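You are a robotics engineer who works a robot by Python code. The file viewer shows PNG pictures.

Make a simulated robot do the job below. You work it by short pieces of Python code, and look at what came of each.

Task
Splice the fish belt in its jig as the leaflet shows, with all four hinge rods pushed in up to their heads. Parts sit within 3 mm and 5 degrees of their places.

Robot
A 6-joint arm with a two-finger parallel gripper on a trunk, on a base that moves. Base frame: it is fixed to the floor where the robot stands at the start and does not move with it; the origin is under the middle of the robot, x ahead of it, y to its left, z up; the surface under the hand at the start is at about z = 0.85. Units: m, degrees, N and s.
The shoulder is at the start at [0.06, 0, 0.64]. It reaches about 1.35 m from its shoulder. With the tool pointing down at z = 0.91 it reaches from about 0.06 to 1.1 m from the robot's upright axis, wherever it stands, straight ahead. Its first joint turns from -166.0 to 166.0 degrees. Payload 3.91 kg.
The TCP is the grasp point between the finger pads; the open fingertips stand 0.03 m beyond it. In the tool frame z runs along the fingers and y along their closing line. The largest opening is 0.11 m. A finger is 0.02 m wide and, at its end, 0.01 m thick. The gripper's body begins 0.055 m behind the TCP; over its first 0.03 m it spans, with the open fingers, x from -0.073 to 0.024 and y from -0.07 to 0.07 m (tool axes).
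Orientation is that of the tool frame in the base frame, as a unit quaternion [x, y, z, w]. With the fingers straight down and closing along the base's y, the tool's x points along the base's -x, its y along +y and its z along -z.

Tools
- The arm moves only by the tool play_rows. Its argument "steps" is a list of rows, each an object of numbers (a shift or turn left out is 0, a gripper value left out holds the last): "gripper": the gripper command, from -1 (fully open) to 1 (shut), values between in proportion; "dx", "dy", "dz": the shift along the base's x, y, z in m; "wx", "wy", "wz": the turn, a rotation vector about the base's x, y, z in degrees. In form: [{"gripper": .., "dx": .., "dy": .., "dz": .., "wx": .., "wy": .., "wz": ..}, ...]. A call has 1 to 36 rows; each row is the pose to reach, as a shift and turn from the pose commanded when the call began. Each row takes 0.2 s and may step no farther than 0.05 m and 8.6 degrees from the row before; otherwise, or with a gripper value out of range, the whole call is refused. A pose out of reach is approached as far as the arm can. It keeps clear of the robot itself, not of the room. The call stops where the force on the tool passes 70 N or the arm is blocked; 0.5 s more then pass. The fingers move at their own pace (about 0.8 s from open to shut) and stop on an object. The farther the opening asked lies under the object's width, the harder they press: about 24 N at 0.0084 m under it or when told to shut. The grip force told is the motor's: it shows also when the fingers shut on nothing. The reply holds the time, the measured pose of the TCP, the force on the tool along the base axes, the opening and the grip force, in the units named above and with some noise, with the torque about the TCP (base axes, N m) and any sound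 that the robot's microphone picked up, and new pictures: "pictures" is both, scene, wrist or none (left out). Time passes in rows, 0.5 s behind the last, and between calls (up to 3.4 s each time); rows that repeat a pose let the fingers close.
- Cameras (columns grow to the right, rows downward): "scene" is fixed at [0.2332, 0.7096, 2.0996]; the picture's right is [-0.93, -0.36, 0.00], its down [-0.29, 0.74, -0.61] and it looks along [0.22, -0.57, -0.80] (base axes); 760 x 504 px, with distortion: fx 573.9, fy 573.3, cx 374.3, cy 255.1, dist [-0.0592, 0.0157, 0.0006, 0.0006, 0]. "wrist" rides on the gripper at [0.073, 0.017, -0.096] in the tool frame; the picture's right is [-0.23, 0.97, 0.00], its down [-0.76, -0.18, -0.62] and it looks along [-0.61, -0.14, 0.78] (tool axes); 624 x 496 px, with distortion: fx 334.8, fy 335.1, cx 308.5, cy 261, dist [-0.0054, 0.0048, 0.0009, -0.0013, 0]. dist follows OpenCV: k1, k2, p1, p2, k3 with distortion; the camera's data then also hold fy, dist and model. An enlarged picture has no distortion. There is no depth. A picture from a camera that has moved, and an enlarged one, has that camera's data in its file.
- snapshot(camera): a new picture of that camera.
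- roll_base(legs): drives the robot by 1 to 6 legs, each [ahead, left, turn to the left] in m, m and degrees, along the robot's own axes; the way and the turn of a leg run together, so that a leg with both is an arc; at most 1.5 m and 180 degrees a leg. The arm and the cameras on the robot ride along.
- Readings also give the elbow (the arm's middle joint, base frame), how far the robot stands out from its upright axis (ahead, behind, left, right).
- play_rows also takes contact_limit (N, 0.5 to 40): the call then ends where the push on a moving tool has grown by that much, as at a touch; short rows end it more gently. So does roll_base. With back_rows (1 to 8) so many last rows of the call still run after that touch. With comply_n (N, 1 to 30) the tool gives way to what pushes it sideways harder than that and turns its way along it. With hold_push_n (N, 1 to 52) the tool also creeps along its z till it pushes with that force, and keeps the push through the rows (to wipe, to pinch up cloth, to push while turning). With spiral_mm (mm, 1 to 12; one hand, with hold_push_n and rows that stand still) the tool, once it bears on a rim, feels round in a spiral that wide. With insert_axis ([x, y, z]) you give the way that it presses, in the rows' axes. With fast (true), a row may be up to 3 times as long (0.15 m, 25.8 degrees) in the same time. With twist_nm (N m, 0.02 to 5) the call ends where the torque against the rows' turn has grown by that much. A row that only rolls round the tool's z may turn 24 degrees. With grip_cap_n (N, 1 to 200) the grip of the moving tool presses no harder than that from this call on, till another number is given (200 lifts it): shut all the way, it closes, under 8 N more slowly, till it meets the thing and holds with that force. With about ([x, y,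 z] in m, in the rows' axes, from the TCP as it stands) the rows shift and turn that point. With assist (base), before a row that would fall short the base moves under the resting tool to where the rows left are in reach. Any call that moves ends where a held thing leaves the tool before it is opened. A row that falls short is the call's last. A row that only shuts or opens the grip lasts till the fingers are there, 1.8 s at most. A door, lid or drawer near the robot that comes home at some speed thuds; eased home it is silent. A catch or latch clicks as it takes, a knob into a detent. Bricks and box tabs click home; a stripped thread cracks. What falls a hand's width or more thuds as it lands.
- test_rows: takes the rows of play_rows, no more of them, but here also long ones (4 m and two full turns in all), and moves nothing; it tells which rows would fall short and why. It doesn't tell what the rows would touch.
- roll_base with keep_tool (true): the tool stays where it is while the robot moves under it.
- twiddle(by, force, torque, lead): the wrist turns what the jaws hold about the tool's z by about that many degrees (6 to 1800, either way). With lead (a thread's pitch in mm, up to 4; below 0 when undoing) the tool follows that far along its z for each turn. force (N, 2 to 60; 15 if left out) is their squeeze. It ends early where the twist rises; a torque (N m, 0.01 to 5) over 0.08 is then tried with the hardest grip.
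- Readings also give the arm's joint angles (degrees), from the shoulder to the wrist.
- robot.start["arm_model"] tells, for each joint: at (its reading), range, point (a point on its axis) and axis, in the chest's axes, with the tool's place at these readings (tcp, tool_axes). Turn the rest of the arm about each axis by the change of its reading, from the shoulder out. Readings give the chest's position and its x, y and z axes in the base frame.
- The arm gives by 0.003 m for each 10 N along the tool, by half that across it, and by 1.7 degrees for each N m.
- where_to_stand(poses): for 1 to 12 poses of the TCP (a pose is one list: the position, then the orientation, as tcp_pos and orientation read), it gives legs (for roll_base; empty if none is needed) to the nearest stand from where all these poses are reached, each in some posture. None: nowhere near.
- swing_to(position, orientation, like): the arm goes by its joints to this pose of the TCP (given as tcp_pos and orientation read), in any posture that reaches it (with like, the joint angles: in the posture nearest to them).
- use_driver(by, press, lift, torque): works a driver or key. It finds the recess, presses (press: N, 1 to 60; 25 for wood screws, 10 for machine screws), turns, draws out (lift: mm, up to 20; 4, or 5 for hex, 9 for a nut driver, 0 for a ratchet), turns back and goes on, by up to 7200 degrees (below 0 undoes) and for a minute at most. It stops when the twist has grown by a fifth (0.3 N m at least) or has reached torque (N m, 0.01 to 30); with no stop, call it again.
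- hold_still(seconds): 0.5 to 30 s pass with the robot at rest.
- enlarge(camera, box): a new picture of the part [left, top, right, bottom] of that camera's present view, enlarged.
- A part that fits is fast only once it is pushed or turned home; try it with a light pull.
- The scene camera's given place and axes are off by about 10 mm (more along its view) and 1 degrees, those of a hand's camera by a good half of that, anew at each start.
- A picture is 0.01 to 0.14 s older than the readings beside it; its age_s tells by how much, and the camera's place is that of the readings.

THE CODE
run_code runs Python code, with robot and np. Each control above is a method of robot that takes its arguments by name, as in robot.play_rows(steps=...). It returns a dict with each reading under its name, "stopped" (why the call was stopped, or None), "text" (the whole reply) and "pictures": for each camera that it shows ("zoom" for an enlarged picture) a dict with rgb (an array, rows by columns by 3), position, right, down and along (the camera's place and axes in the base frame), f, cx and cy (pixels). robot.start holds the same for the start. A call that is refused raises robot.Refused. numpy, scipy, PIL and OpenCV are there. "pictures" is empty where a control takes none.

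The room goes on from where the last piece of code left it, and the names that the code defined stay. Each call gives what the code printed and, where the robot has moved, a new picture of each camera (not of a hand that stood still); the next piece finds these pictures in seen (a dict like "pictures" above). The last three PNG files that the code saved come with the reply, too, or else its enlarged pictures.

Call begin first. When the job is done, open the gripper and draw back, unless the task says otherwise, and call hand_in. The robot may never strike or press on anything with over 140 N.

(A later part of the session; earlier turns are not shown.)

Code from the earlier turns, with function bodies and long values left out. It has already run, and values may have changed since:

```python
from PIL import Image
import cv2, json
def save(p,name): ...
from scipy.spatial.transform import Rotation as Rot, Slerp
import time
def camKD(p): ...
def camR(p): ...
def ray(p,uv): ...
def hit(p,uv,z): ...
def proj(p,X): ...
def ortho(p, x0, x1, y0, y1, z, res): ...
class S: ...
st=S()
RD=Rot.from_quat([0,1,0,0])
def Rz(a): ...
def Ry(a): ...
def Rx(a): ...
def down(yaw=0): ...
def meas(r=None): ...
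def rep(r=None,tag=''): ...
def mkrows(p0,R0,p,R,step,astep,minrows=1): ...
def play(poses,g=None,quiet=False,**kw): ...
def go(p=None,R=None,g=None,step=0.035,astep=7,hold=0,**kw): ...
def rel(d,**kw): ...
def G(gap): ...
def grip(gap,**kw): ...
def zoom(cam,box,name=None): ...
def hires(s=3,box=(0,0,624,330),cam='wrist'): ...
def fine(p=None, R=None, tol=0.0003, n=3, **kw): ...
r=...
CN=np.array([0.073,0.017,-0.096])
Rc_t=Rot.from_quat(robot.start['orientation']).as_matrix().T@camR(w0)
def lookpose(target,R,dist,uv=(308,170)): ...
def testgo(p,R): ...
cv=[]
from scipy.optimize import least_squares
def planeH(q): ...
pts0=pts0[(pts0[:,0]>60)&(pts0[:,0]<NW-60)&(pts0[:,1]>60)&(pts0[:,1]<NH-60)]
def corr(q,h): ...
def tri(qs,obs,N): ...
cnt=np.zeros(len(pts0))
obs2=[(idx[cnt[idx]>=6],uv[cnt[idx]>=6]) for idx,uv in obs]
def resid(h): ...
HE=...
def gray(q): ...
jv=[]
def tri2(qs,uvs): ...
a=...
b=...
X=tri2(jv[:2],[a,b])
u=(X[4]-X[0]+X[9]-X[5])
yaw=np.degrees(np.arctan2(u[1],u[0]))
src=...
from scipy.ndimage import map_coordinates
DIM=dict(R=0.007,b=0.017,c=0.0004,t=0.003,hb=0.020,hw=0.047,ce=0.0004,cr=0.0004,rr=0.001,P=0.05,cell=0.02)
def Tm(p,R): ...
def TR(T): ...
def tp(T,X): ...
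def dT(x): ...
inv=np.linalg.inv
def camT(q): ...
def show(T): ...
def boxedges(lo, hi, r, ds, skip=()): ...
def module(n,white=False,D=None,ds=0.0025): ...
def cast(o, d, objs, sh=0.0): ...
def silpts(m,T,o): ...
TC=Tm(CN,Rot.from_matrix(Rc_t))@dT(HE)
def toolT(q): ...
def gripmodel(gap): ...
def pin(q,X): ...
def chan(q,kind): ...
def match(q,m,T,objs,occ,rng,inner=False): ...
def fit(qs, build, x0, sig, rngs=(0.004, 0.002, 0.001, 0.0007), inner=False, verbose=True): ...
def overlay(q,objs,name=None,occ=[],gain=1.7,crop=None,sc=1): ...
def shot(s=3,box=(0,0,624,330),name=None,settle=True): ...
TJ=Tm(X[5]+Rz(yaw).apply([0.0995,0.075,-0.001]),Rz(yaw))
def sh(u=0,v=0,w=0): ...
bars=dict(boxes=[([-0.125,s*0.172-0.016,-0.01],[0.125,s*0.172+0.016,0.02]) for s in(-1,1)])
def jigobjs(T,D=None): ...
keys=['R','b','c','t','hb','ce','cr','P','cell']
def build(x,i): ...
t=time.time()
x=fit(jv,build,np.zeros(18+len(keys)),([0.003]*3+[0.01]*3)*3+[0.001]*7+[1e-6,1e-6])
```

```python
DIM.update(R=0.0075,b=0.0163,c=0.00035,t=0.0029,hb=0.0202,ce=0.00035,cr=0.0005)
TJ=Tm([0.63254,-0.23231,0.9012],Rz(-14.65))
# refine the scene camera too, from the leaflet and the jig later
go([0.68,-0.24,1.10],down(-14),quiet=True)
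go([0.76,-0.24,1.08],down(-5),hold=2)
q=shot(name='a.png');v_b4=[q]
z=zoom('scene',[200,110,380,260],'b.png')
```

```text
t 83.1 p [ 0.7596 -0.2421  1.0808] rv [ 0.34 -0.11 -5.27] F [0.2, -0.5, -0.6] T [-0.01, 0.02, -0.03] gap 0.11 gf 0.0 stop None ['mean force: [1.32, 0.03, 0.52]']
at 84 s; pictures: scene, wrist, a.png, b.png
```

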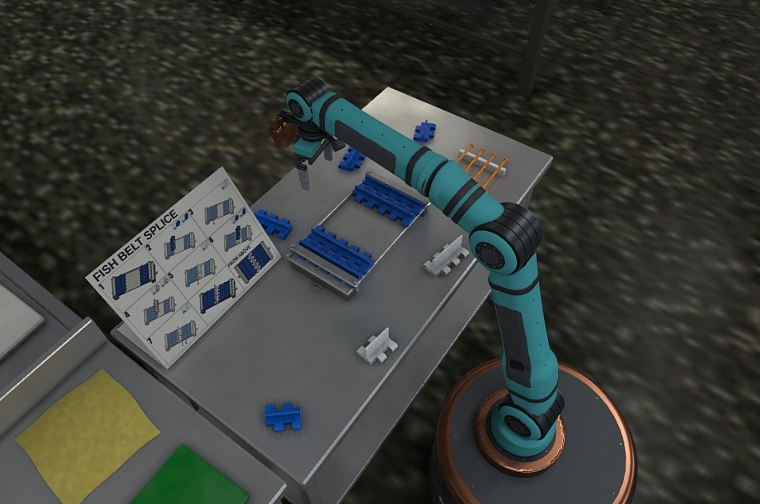

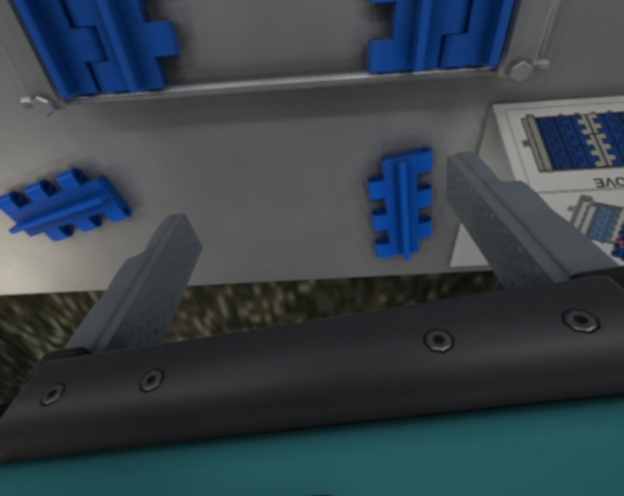

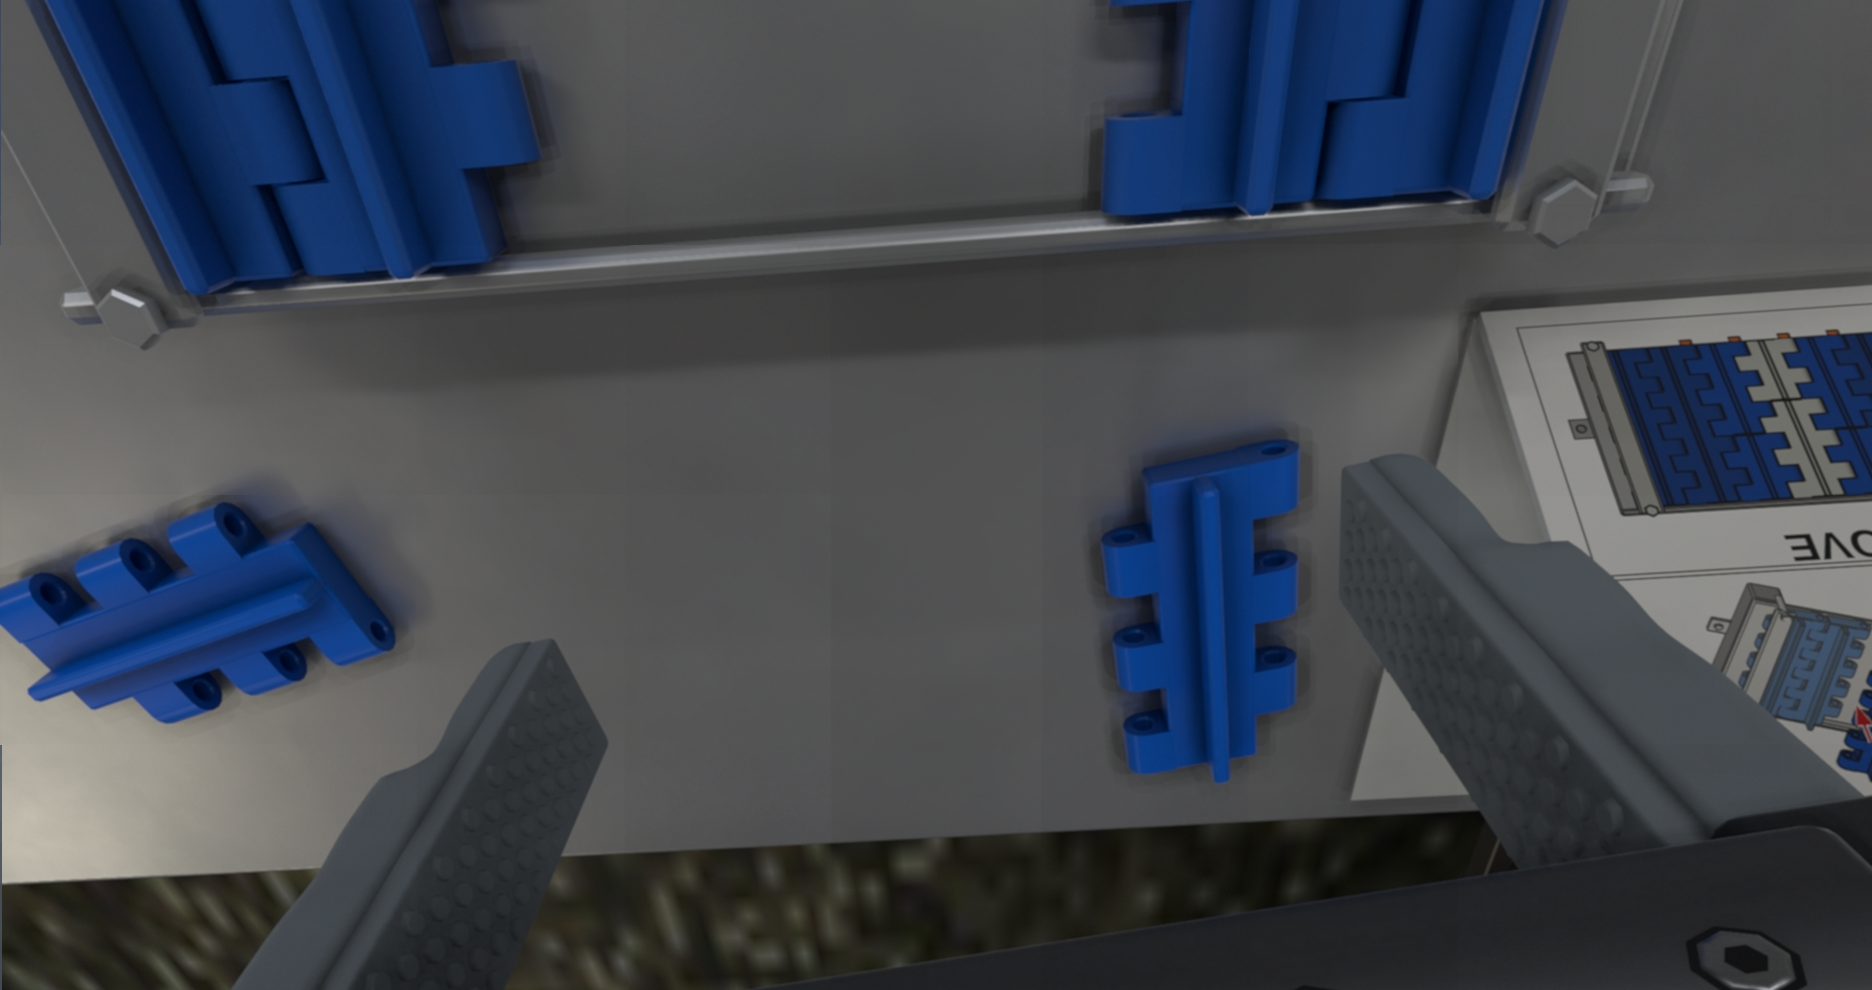

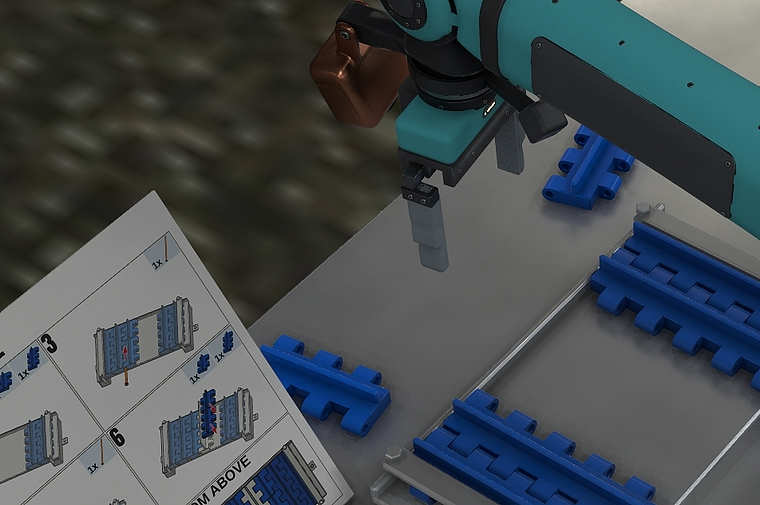

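```python
MB2,MB3,MW2,MW3=module(2),module(3),module(2,True),module(3,True)
ZT=0.857
def guess(q,uvA,uvB,z):
    A,B=hit(q,[uvA,uvB],z);c=(A+B)/2;d=B-A
    print('rib length',np.linalg.norm(d).round(4))
    return Tm([c[0],c[1],ZT],Rz(np.degrees(np.arctan2(d[1],d[0]))))
def fit1(qs,m,T0,sig=(.005,.005,.005,.003,.003,.1),rngs=(0.006,0.004,0.002,0.001,0.0007),oth=[],occ=[],**kw):
    x=fit(qs,lambda x,i:([(m,T0@dT(x))],oth,occ),np.zeros(6),sig,rngs,**kw);T=T0@dT(x)
    print(show(T),'sd',(fit.sd[:3]*1000).round(2),np.degrees(fit.sd[3:]).round(2));return T
T_b4=fit1([q],MB3,guess(q,(1207,488),(1221,778),ZT+.02))
T_b1=fit1([q],MB3,guess(q,(308,600),(35,693),ZT+.02))
overlay(q,[(MB3,T_b4),(MB3,T_b1)],'a.png')
zt=T_b4[2,3]-0.0075
Lc=hit(q,[(1481,313),(1351,799),(1860,288)],zt+0.002);print(Lc, tp(inv(T_b4),Lc), tp(inv(TJ),Lc))
qs=[corr(q_,HE) for q_ in cv];XL=tri(qs,obs2,len(pts0))[cnt>=6]
c_=XL.mean(0);n_=np.linalg.svd(XL-c_)[2][2];print(c_,n_)
def hitpl(q,uv,c,n):
    o,d=ray(q,uv);return o+d*(((c-o)@n)/(d@n))[:,None]
Lk=hitpl(qs[4],[(74*2,(1591-1320)*2),(388*2,(1625-1320)*2),(425*2,(1443-1320)*2)],c_,n_);print(Lk,tp(inv(T_b4),Lk),tp(inv(TJ),Lk))
```

```text
rib length 0.1186
fit n 171 med px 0.32 inl 1.0
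[ 894.21 -181.84  861.08] mm, rpy [-0.    0.18 -6.01] sd [0.21 0.08 0.36] [0.1  0.1  0.07]
rib length 0.1203
fit n 177 med px 0.31 inl 0.98
[ 777.37 -525.65  864.37] mm, rpy [ -0.07   0.14 -89.44] sd [0.32 0.1  0.35] [0.1  0.09 0.06]
[[ 0.8178 -0.0849  0.8556]
 [ 1.0013 -0.1352  0.8556]
 [ 0.8461  0.0222  0.8556]] [[-0.0861  0.0884 -0.0058]
 [ 0.1016  0.0576 -0.0052]
 [-0.0692  0.1979 -0.0057]] [[ 0.142   0.1895 -0.0456]
 [ 0.3322  0.1872 -0.0456]
 [ 0.1422  0.3003 -0.0456]]
[0.9351 0.0968 0.9705] [ 0.837  -0.2249 -0.4989]
[[ 0.9634 -0.127   1.1188]
 [ 1.0719  0.2857  1.115 ]
 [ 0.9254  0.3152  0.8559]] [[ 0.0622  0.0618  0.258 ]
 [ 0.127   0.4836  0.2543]
 [-0.021   0.4976 -0.0053]] [[ 0.2934  0.1856  0.2176]
 [ 0.2941  0.6123  0.2138]
 [ 0.1449  0.6038 -0.0453]]
at 84 s; pictures: a.png
```

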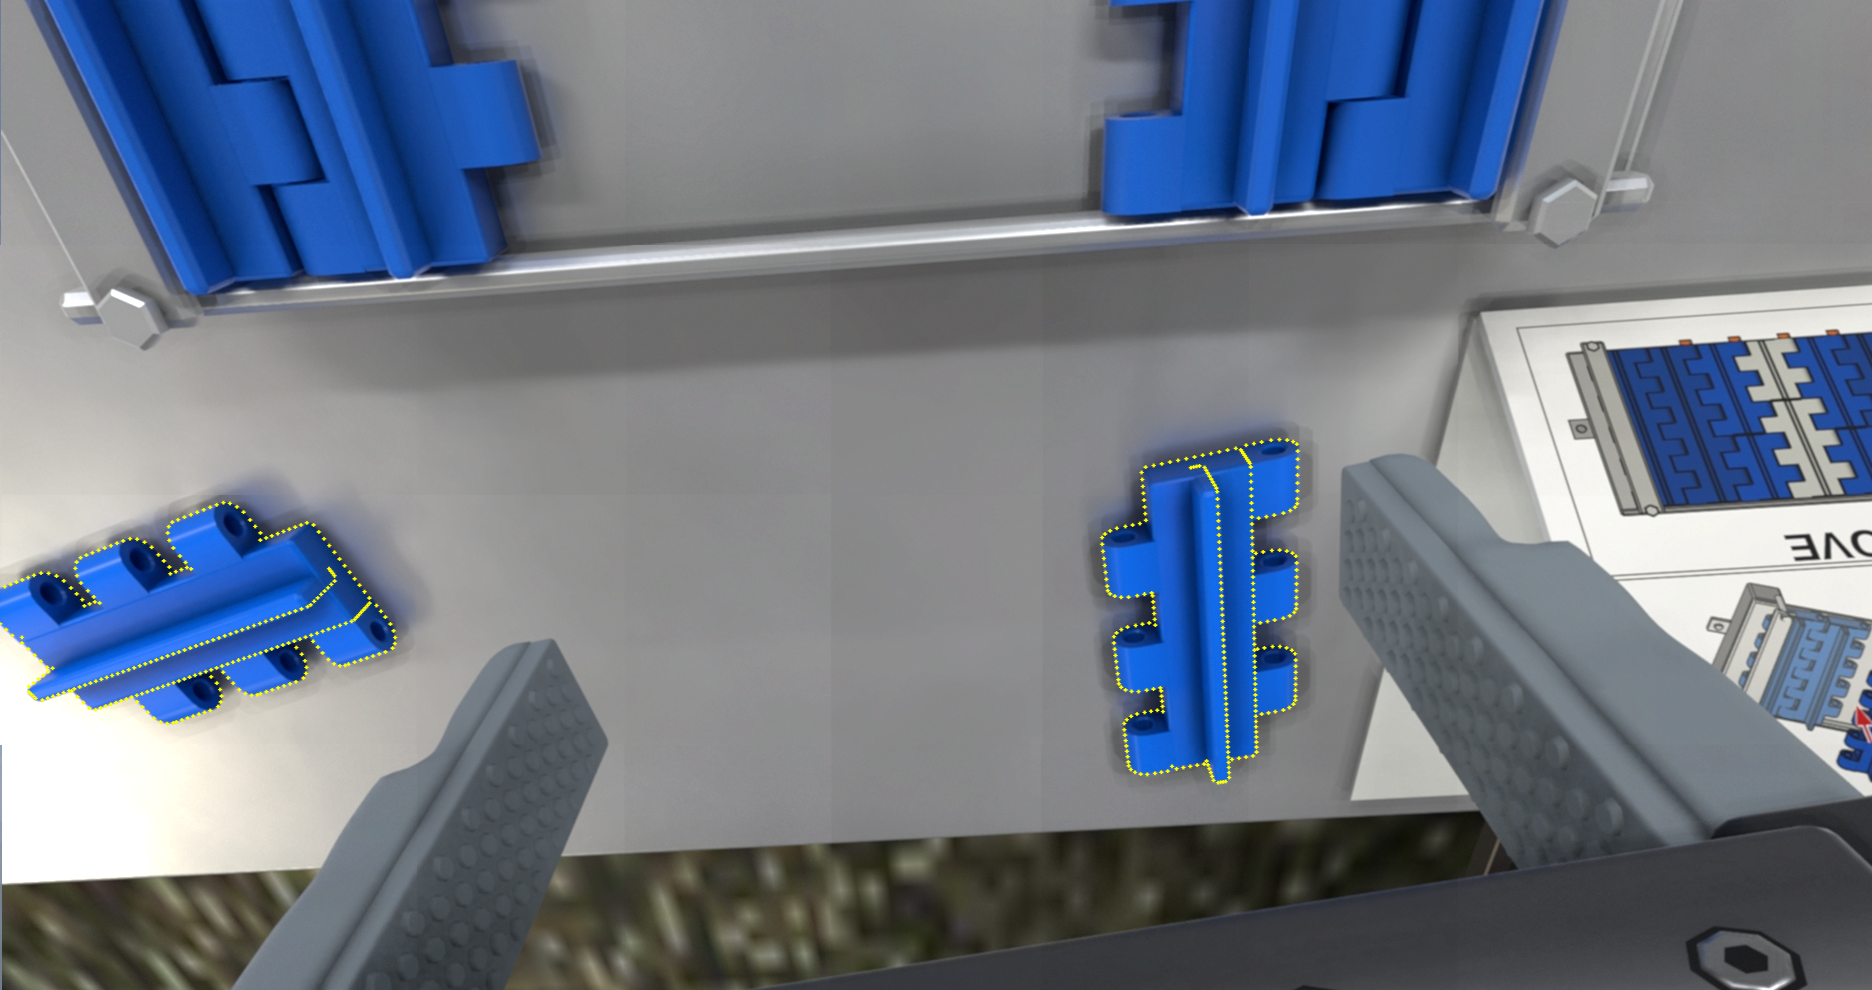

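```python
go([0.62,-0.35,1.10],down(-20),quiet=True)
go([0.38,-0.58,1.06],down(-14),hold=2)
q=shot(name='a.png');v_rod=[q]
go([0.40,-0.55,1.06],down(-104),hold=2)
q=shot(name='b.png');v_rod.append(q)
```

```text
t 87.9 p [ 0.3793 -0.5816  1.0606] rv [  0.46  -0.11 -14.14] F [-0.2, 0.1, 0.6] T [0.02, -0.01, -0.02] gap 0.11 gf 0.1 stop None ['mean force: [-0.78, -0.66, 0.09]']
 t 91.6 p [ 0.3994 -0.5498  1.0604] rv [  -0.13   -0.4  -104.13] F [-0.9, -0.3, 0.2] T [0.04, 0.01, 0.02] gap 0.11 gf 0.2 stop None ['mean force: [0.03, -0.16, -0.28]']
at 92 s; pictures: scene, wrist, a.png, b.png
```

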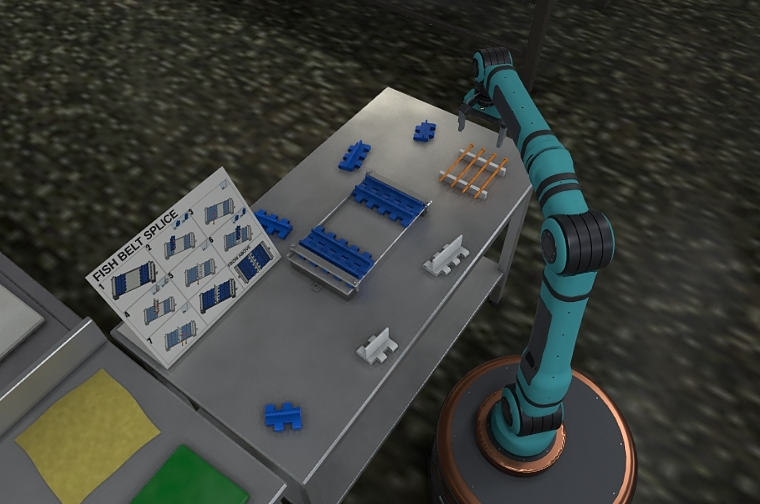

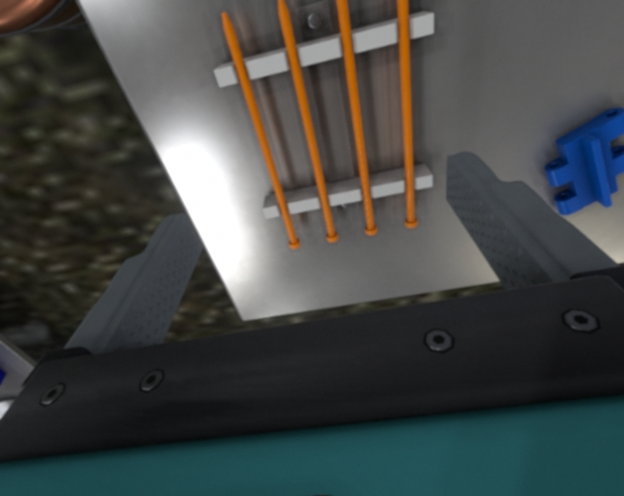

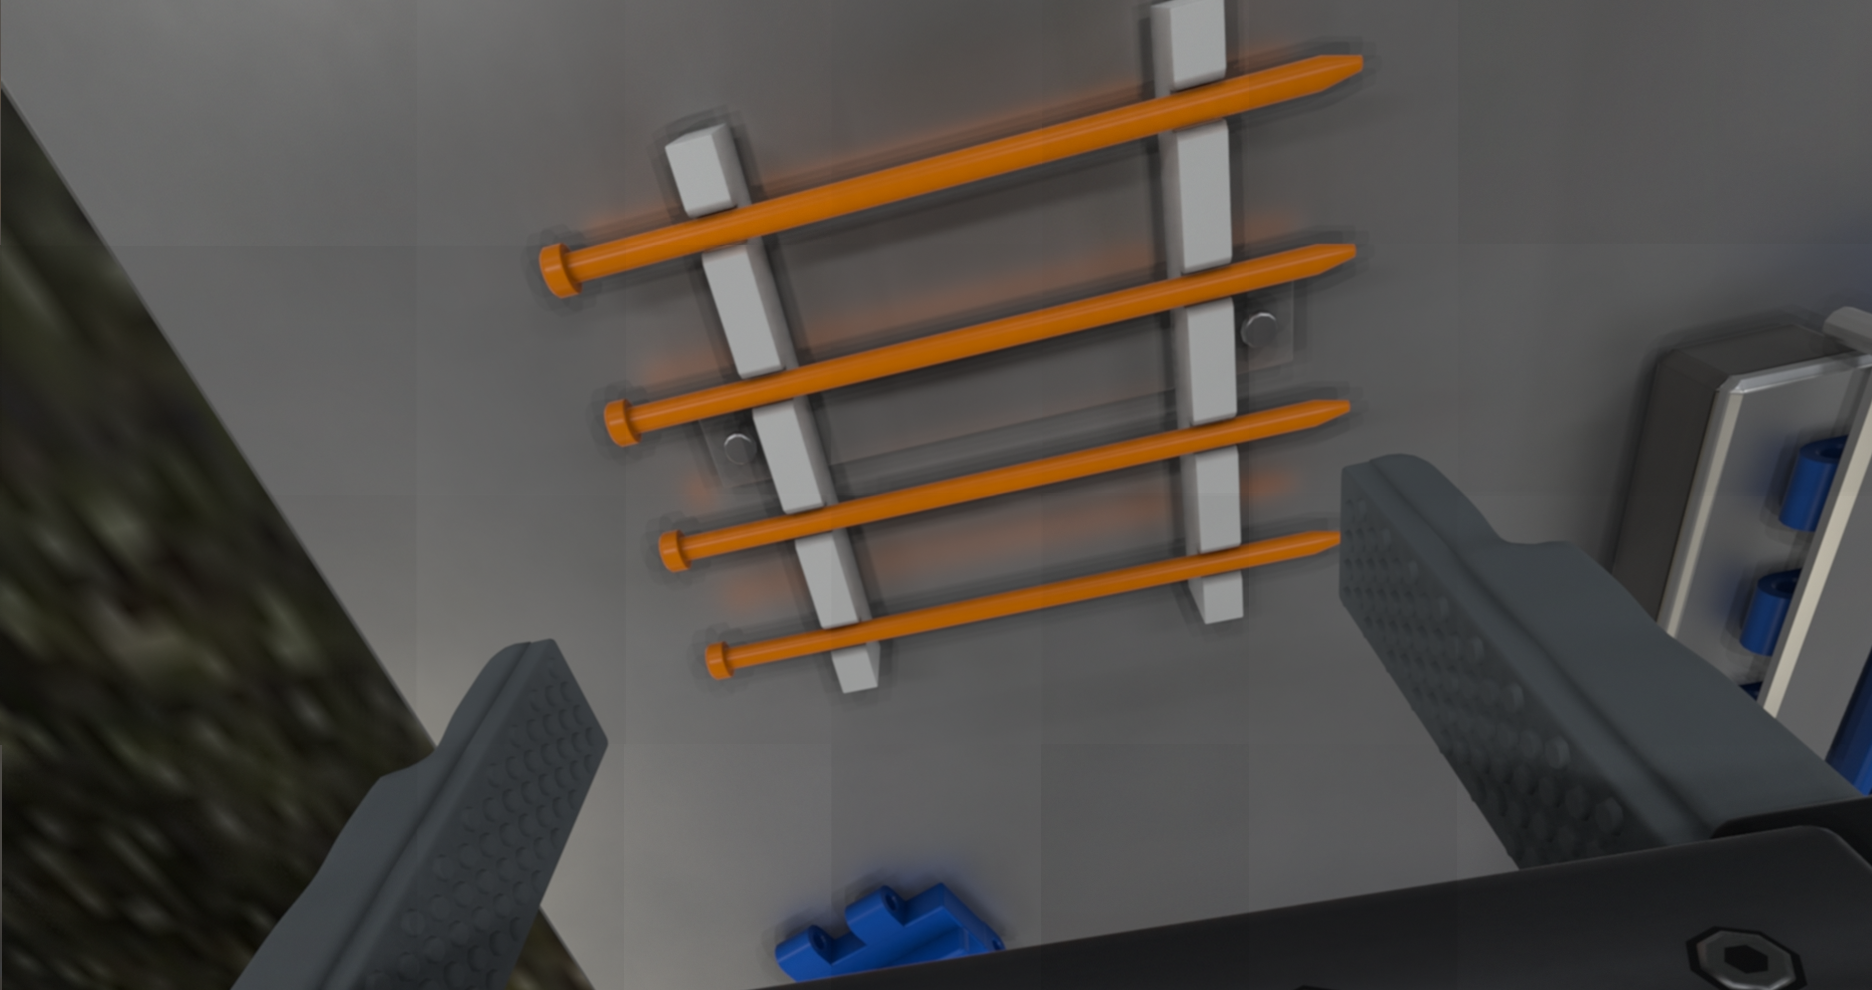

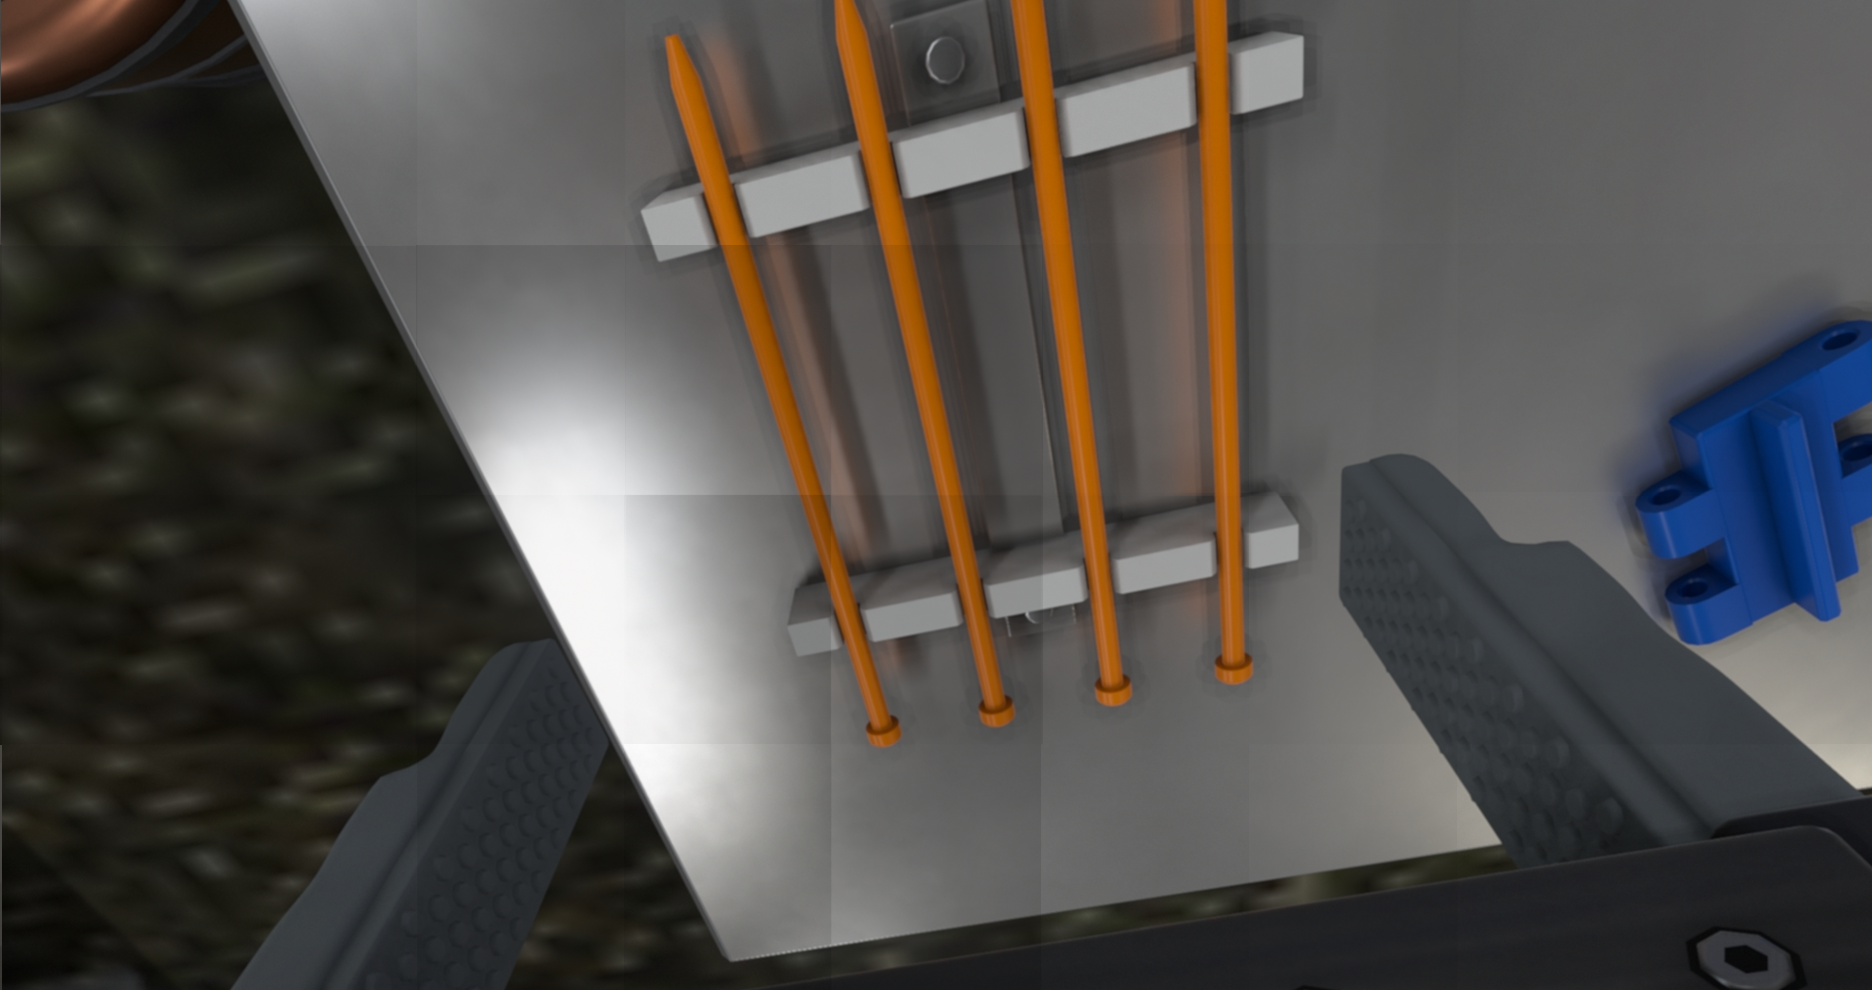

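```python
Xr=tri2(v_rod,[[(560,270),(622,423),(675,551),(719,661),(1362,62),(667,146),(1222,72)],[(883,733),(996,713),(1113,692),(1234,670),(673,37),(795,655),(706,196)]])
print(Xr);d=Xr[4]-Xr[0];print(np.linalg.norm(d),np.degrees(np.arctan2(d[1],d[0])))
ZT=0.862
q=v_rod[1]
T_b2=fit1([q],MB2,guess(q,(1778,412),(1830,614),ZT+.02))
def yawof(T): return np.degrees(np.arctan2(T[1,0],T[0,0]))
def above(T,h,u=0,yaw=None):
    # tool down, fingertips h above the hinge plane
    p=tp(T,[u,0,0]);return np.array([p[0],p[1],p[2]+h+0.03]),down(yawof(T))
p,R=above(T_b2,0.07)
go(p+[0,0,0.05],R,g=G(0.03),quiet=True)
go(p,R,hold=2)
q=shot(name='a.png');print(st.r['joint angles'])
T_b2=fit1([q],MB2,T_b2)
Tt=toolT(q);g=q['gap']/2
im=overlay(q,[(MB2,T_b2)])
for X_ in [(sx*0.01,sy*g,z_) for sx in(-1,1) for sy in(-1,1) for z_ in (0.03,0.0)]:
    u=pin(q,tp(Tt,[X_]))[0];cv2.circle(im,(int(u[0]),int(u[1])),4,(255,0,0),-1)
Image.fromarray(im).save('a.png')
```

```text
[[ 0.3227 -0.6605  0.8782]
 [ 0.3615 -0.6705  0.8786]
 [ 0.4002 -0.6804  0.8786]
 [ 0.439  -0.691   0.8779]
 [ 0.3735 -0.4671  0.8778]
 [ 0.3131 -0.6188  0.8806]
 [ 0.3611 -0.4965  0.8757]]
0.19993918919048437 75.29321506778147
rib length 0.0793
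fit n 50 med px 0.41 inl 1.0
[ 605.19 -716.65  861.38] mm, rpy [ -0.02   0.06 -80.4 ] sd [0.71 0.42 0.95] [0.11 0.11 0.16]
 t 95.1 p [ 0.6031 -0.7166  0.9621] rv [  0.    -0.25 -80.27] F [0.1, 0.4, -0.1] T [0.0, 0.02, 0.0] gap 0.0296 gf 0.0 stop None ['mean force: [0.47, 0.07, -0.62]']
[52.8, 31.1, 0.0, 58.5, 0.1, 89.9, 27.4]
fit n 121 med px 0.54 inl 0.91
[ 606.14 -716.73  863.4 ] mm, rpy [  0.     0.17 -80.44] sd [0.05 0.04 0.2 ] [0.11 0.11 0.07]
at 96 s; pictures: scene, wrist, a.png
```

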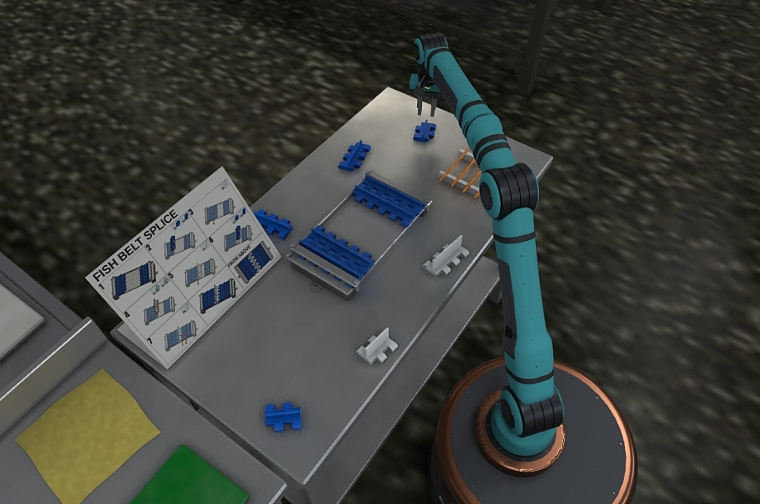

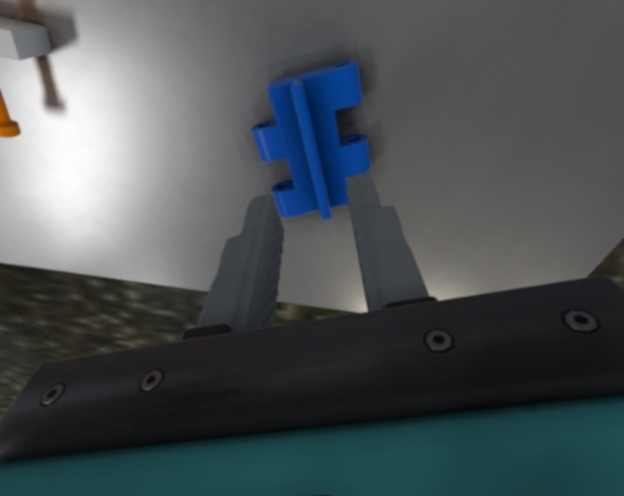

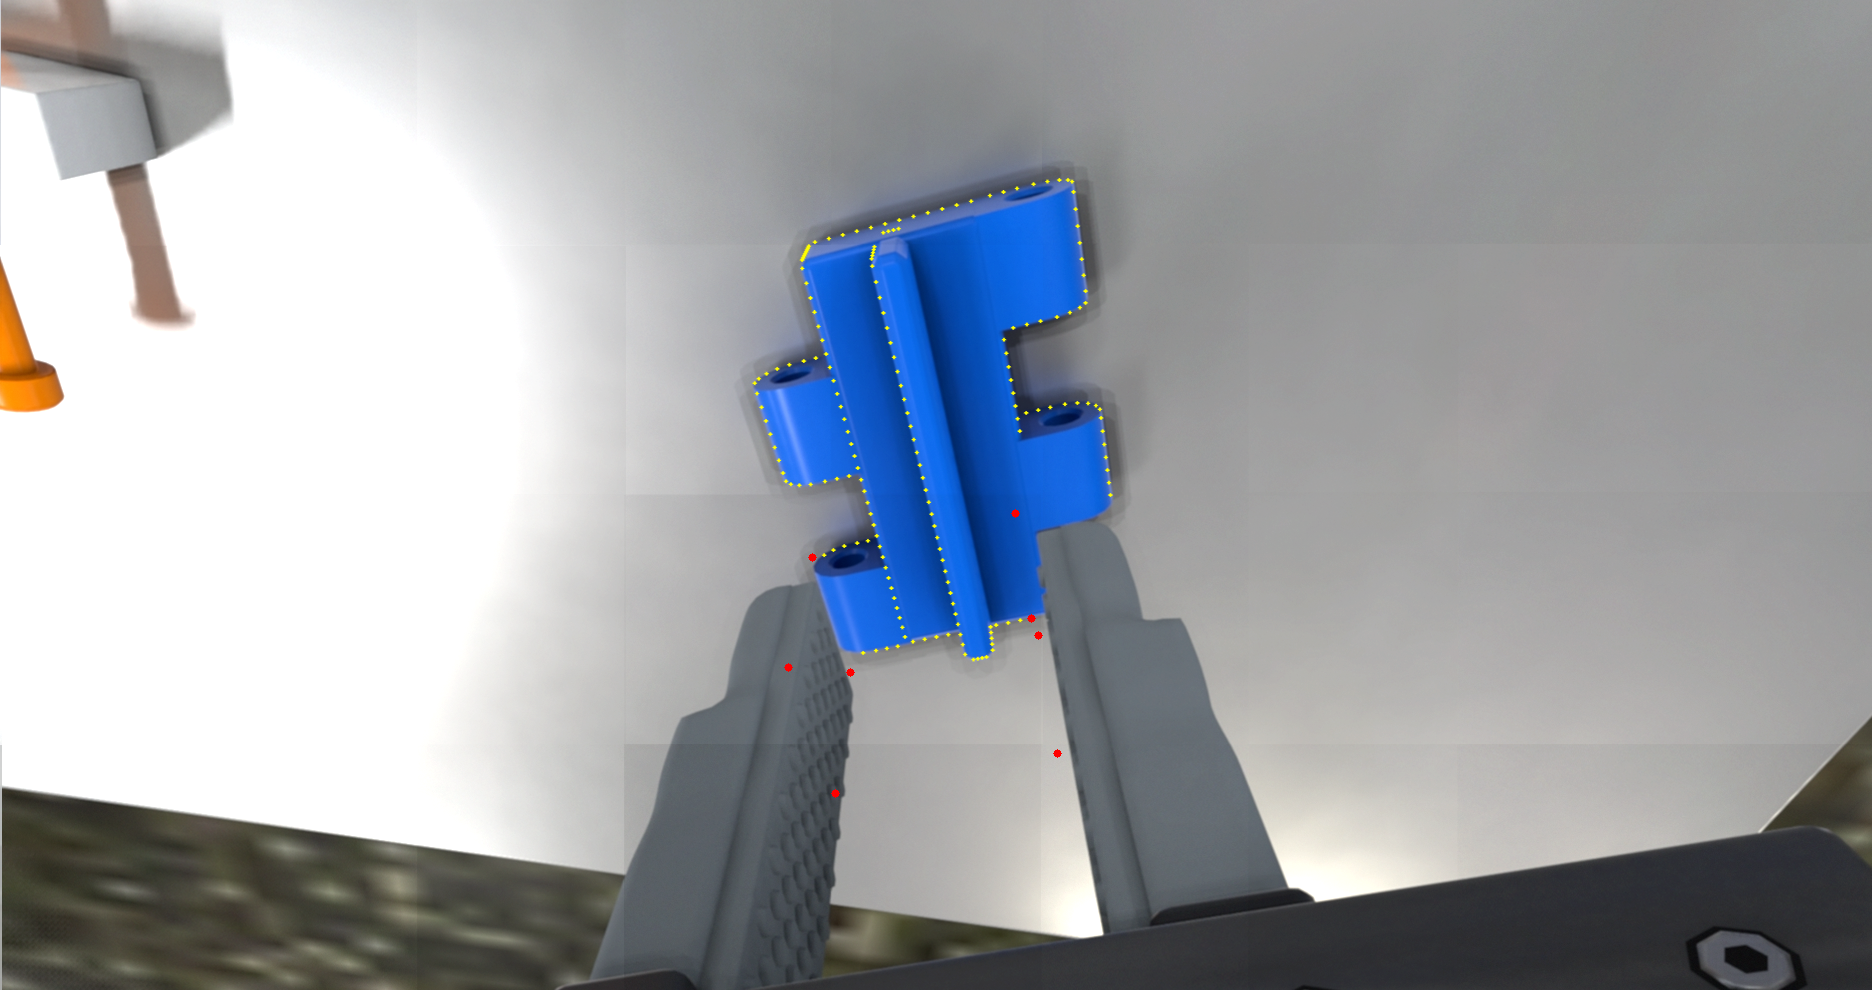

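```python
def servo(q,Tgoal,frac=1.0,**kw):
    # shift the command by the error between the tool pose that picture q implies and Tgoal
    Tt=toolT(q);e=Tgoal[:3,3]-Tt[:3,3];eR=TR(Tgoal)*TR(Tt).inv()
    kw.setdefault('hold',2)
    return go(st.p+e*frac,eR*st.R,**kw)
p,R=above(T_b2,0.026)
servo(q,Tm(p,R),g=G(0.022))
q=shot(3,(200,60,408,300))
T_b2=fit1([q],MB2,T_b2);print('module in tool',show(inv(toolT(q))@T_b2))
overlay(q,[(MB2,T_b2)],'a.png')
r=rel([0,0,-0.03],step=0.002,contact_limit=4);print(r['text'])
q=shot(3,(200,60,408,300))
T_b2=fit1([q],MB2,T_b2);print('module in tool',show(inv(toolT(q))@T_b2));rep()
overlay(q,[(MB2,T_b2)],'b.png')
```

```text
t 96.6 p [ 0.6039 -0.7179  0.9186] rv [  0.    -0.12 -80.27] F [0.2, 0.0, -0.1] T [-0.02, -0.03, 0.01] gap 0.0219 gf 0.1 stop None ['mean force: [0.21, -0.15, -0.55]']
Traceback (most recent call last):
  File "code22", line 10, in <module>
    T_b2=fit1([q],MB2,T_b2);print('module in tool',show(inv(toolT(q))@T_b2))
  File "code19", line 9, in fit1
    x=fit(qs,lambda x,i:([(m,T0@dT(x))],oth,occ),np.zeros(6),sig,rngs,**kw);T=T0@dT(x)
ValueError: need at least one array to concatenate
at 97 s; pictures: scene, wrist, 295_zoom.png, 296_zoom.png
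```

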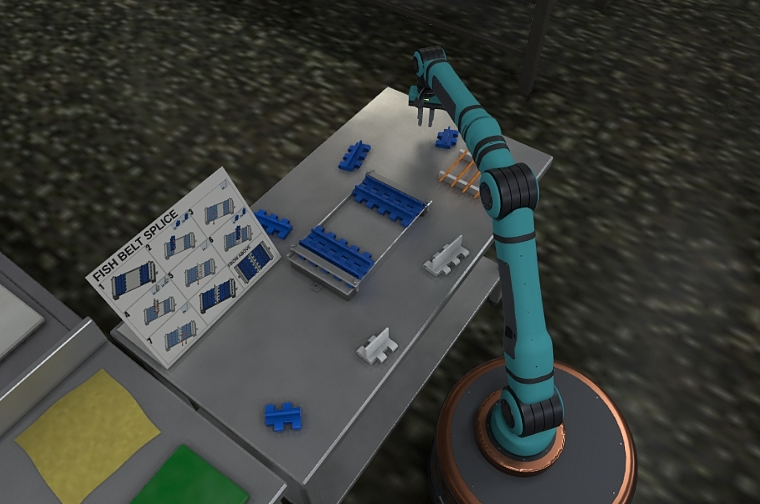

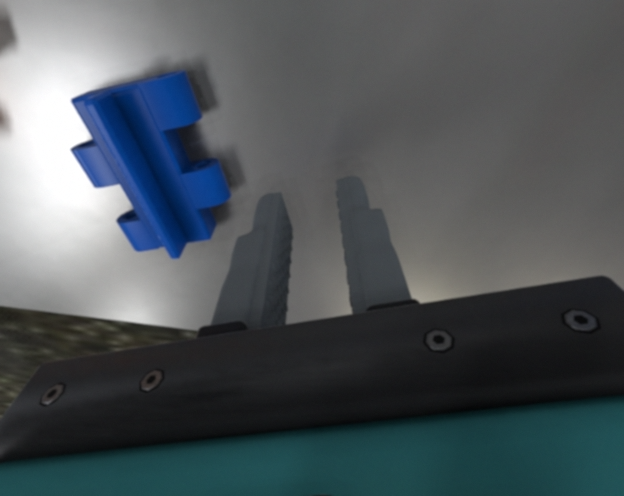

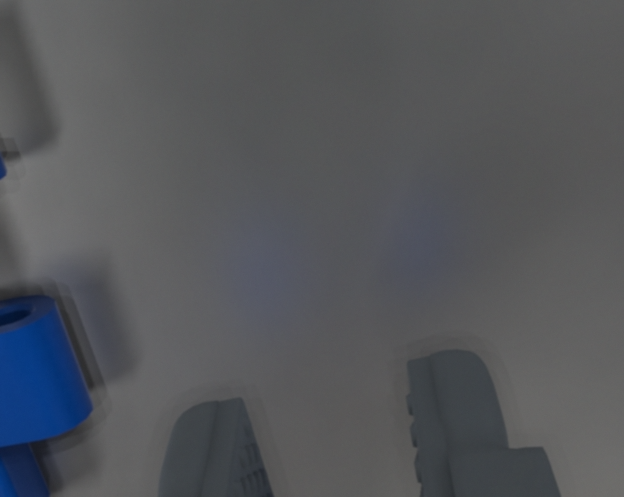

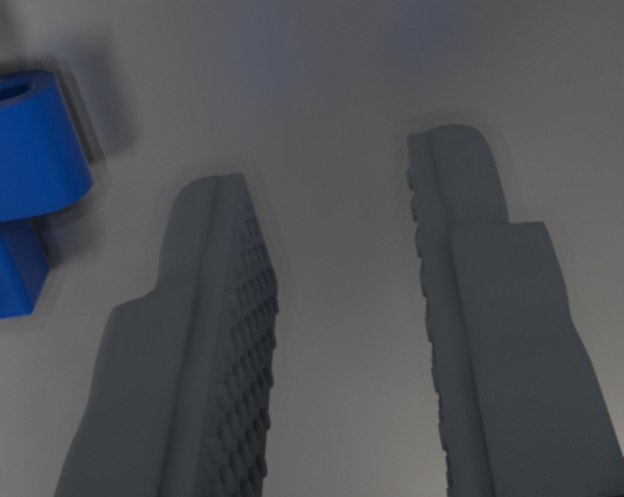

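```python
print(st.r['text'])
go(st.p+[0,0,0.06],step=0.015,hold=2)
q=shot(2,name='a.png')
st.r=robot.hold_still(seconds=2)
q2=shot(2)
print(np.abs(q['rgb'].astype(int)-q2['rgb']).max(2).__gt__(40).sum())
def blobguess(q,m,near,ztab=0.862):
    ch=chan(q,'blue');mk=(ch>35).astype(np.uint8)
    n,lab,stt,cen=cv2.connectedComponentsWithStats(mk)
    best=None
    for k in range(1,n):
        if stt[k,4]<400: continue
        c=hit(q,[cen[k]],ztab+0.004)[0];dd=np.linalg.norm(c[:2]-np.array(near)[:2])
        if best is None or dd<best[0]: best=(dd,k,c)
    k=best[1];ys,xs=np.nonzero(lab==k);P=hit(q,np.c_[xs,ys][::7],ztab+0.004)[:,:2]
    (cx,cy),(w,h),a=cv2.minAreaRect(np.float32(P*1000))
    print('rect',cx,cy,w,h,a)
    if w<h: a+=90
    return Tm([cx/1000,cy/1000,ztab],Rz(a))
T0=blobguess(q,MB2,[0.53,-0.7])
T0=Tm(T0[:3,3],Rz(-80.4))
T_b2=fit1([q],MB2,T0);overlay(q,[(MB2,T_b2)],'a.png')
z=zoom('scene',[330,90,520,216],'b.png')
```

```text
time: 97.2
tcp_pos: [0.604, -0.718, 0.9185]
orientation: [0.645, 0.765, 0.0, 0.001]
contact_force: [-0.1, 0.1, 0.0]
mean force: [-0.11, 0.22, -0.14]
wrist_torque: [0.0, 0.04, 0.01]
finger_gap: 0.0219
gripper_force: 0.0
joint angles: [52.9, 31.2, 0.0, 63.1, 0.1, 85.4, 27.4]
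elbow: [0.2709, -0.2771, 1.1222]
robot x, y, heading: [-0.0021, -0.0034, 0.1]
stands out: [0.665, 0.305, 0.305, 0.842]
chest position: [0.0638, -0.0037, 0.6399]
chest axes: [[1.0, 0.0, -0.0037], [0.0, 1.0, 0.0037], [0.0037, -0.0037, 1.0]]
 t 98.7 p [ 0.6044 -0.7193  0.9768] rv [  0.    -0.12 -80.27] F [-0.3, -0.4, -0.2] T [-0.01, 0.01, 0.0] gap 0.0219 gf 0.0 stop None ['mean force: [-0.76, 0.42, 0.48]']
0
rect 527.6546020507812 -715.3297729492188 66.1125259399414 87.75666809082031 7.518895149230957
fit n 155 med px 0.7 inl 0.78
[ 525.96 -712.21  861.98] mm, rpy [ -0.03  -0.04 -82.46] sd [0.07 0.14 0.27] [0.11 0.11 0.1 ]
at 102 s; pictures: scene, wrist, a.png, b.png
```

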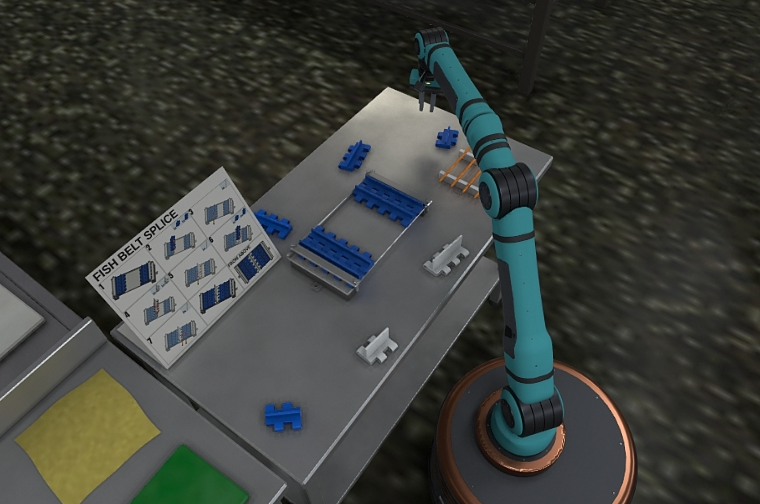

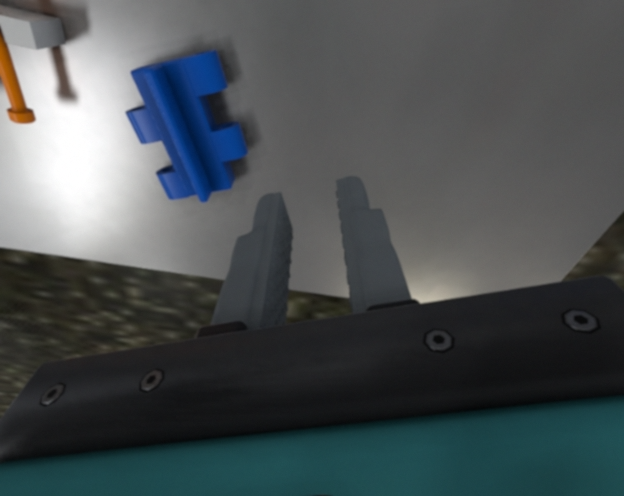

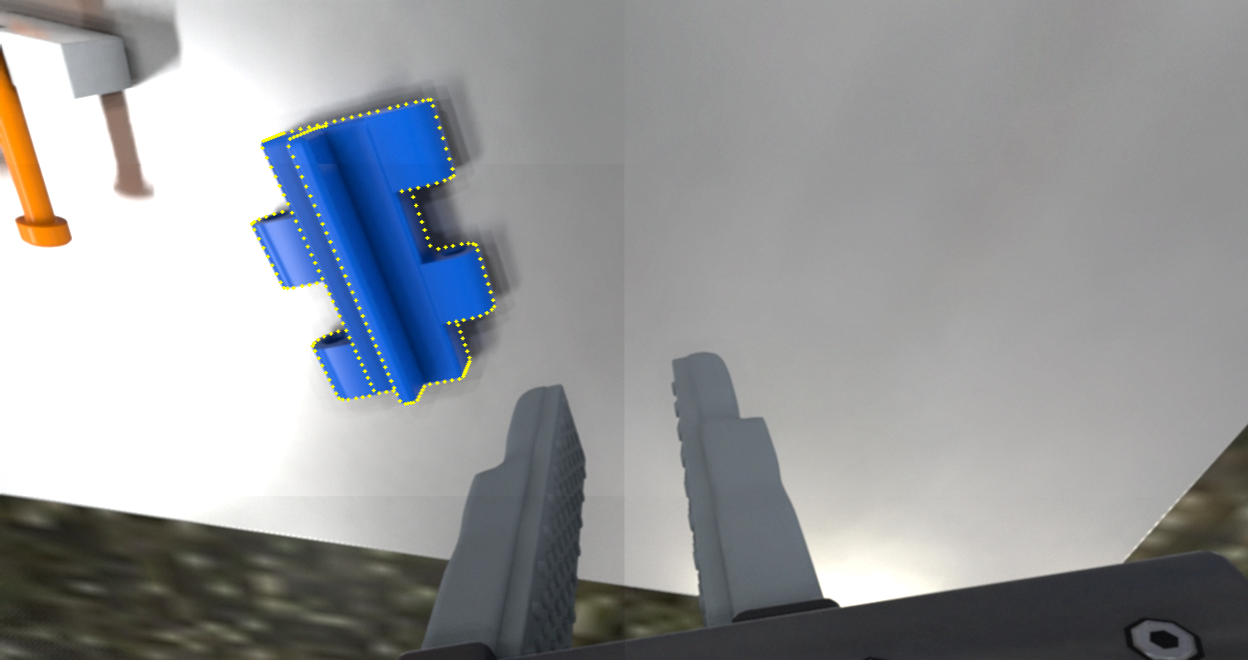

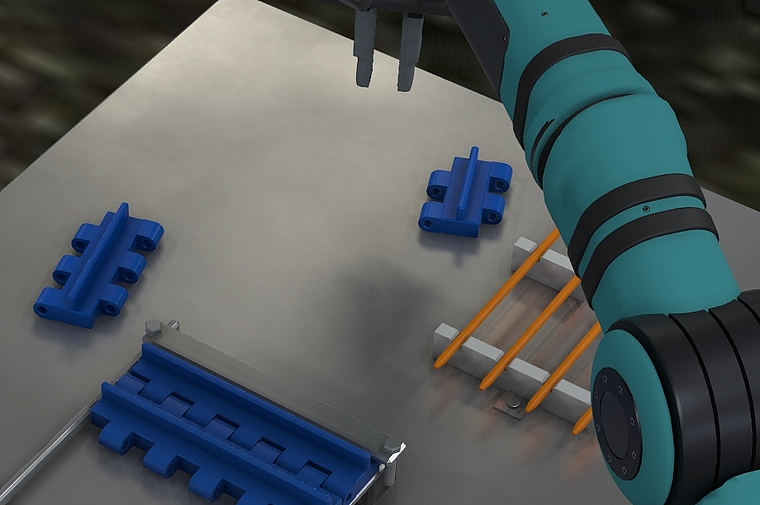

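```python
p,R=above(T_b2,0.06)
servo(q,Tm(p,R),step=0.02)
q=shot(3,(200,30,408,270))
T_b2=fit1([q],MB2,T_b2);print('module in tool',show(inv(toolT(q))@T_b2))
p,R=above(T_b2,0.028)
servo(q,Tm(p,R),step=0.005,contact_limit=4)
q=shot(3,(200,60,408,300),name='a.png')
T_b2=fit1([q],MB2,T_b2);print('module in tool',show(inv(toolT(q))@T_b2))
overlay(q,[(MB2,T_b2)],'a.png')
```

```text
t 103.4 p [ 0.53   -0.713   0.9525] rv [  0.13  -0.13 -82.78] F [-0.3, 0.8, 0.2] T [0.01, 0.03, -0.01] gap 0.0219 gf 0.1 stop None ['mean force: [-0.31, -0.1, 0.01]']
fit n 114 med px 0.43 inl 0.77
[ 527.06 -712.08  863.51] mm, rpy [ -0.03   0.03 -82.51] sd [0.05 0.04 0.19] [0.11 0.11 0.07]
module in tool [ 0.77 -0.47 88.74] mm, rpy [-179.93    0.04  179.7 ]
 t 106.1 p [ 0.5281 -0.7117  0.9223] rv [  0.     0.   -82.46] F [0.6, 0.8, 0.0] T [0.04, 0.01, 0.03] gap 0.0219 gf 0.0 stop None ['mean force: [0.11, 0.51, 0.16]']
fit n 88 med px 0.43 inl 0.81
[ 528.31 -711.71  864.89] mm, rpy [ -0.02   0.1  -82.53] sd [0.05 0.04 0.18] [0.11 0.1  0.07]
module in tool [-0.28  1.1  58.6 ] mm, rpy [-179.94   -0.   -179.76]
at 107 s; pictures: scene, wrist, a.png
```

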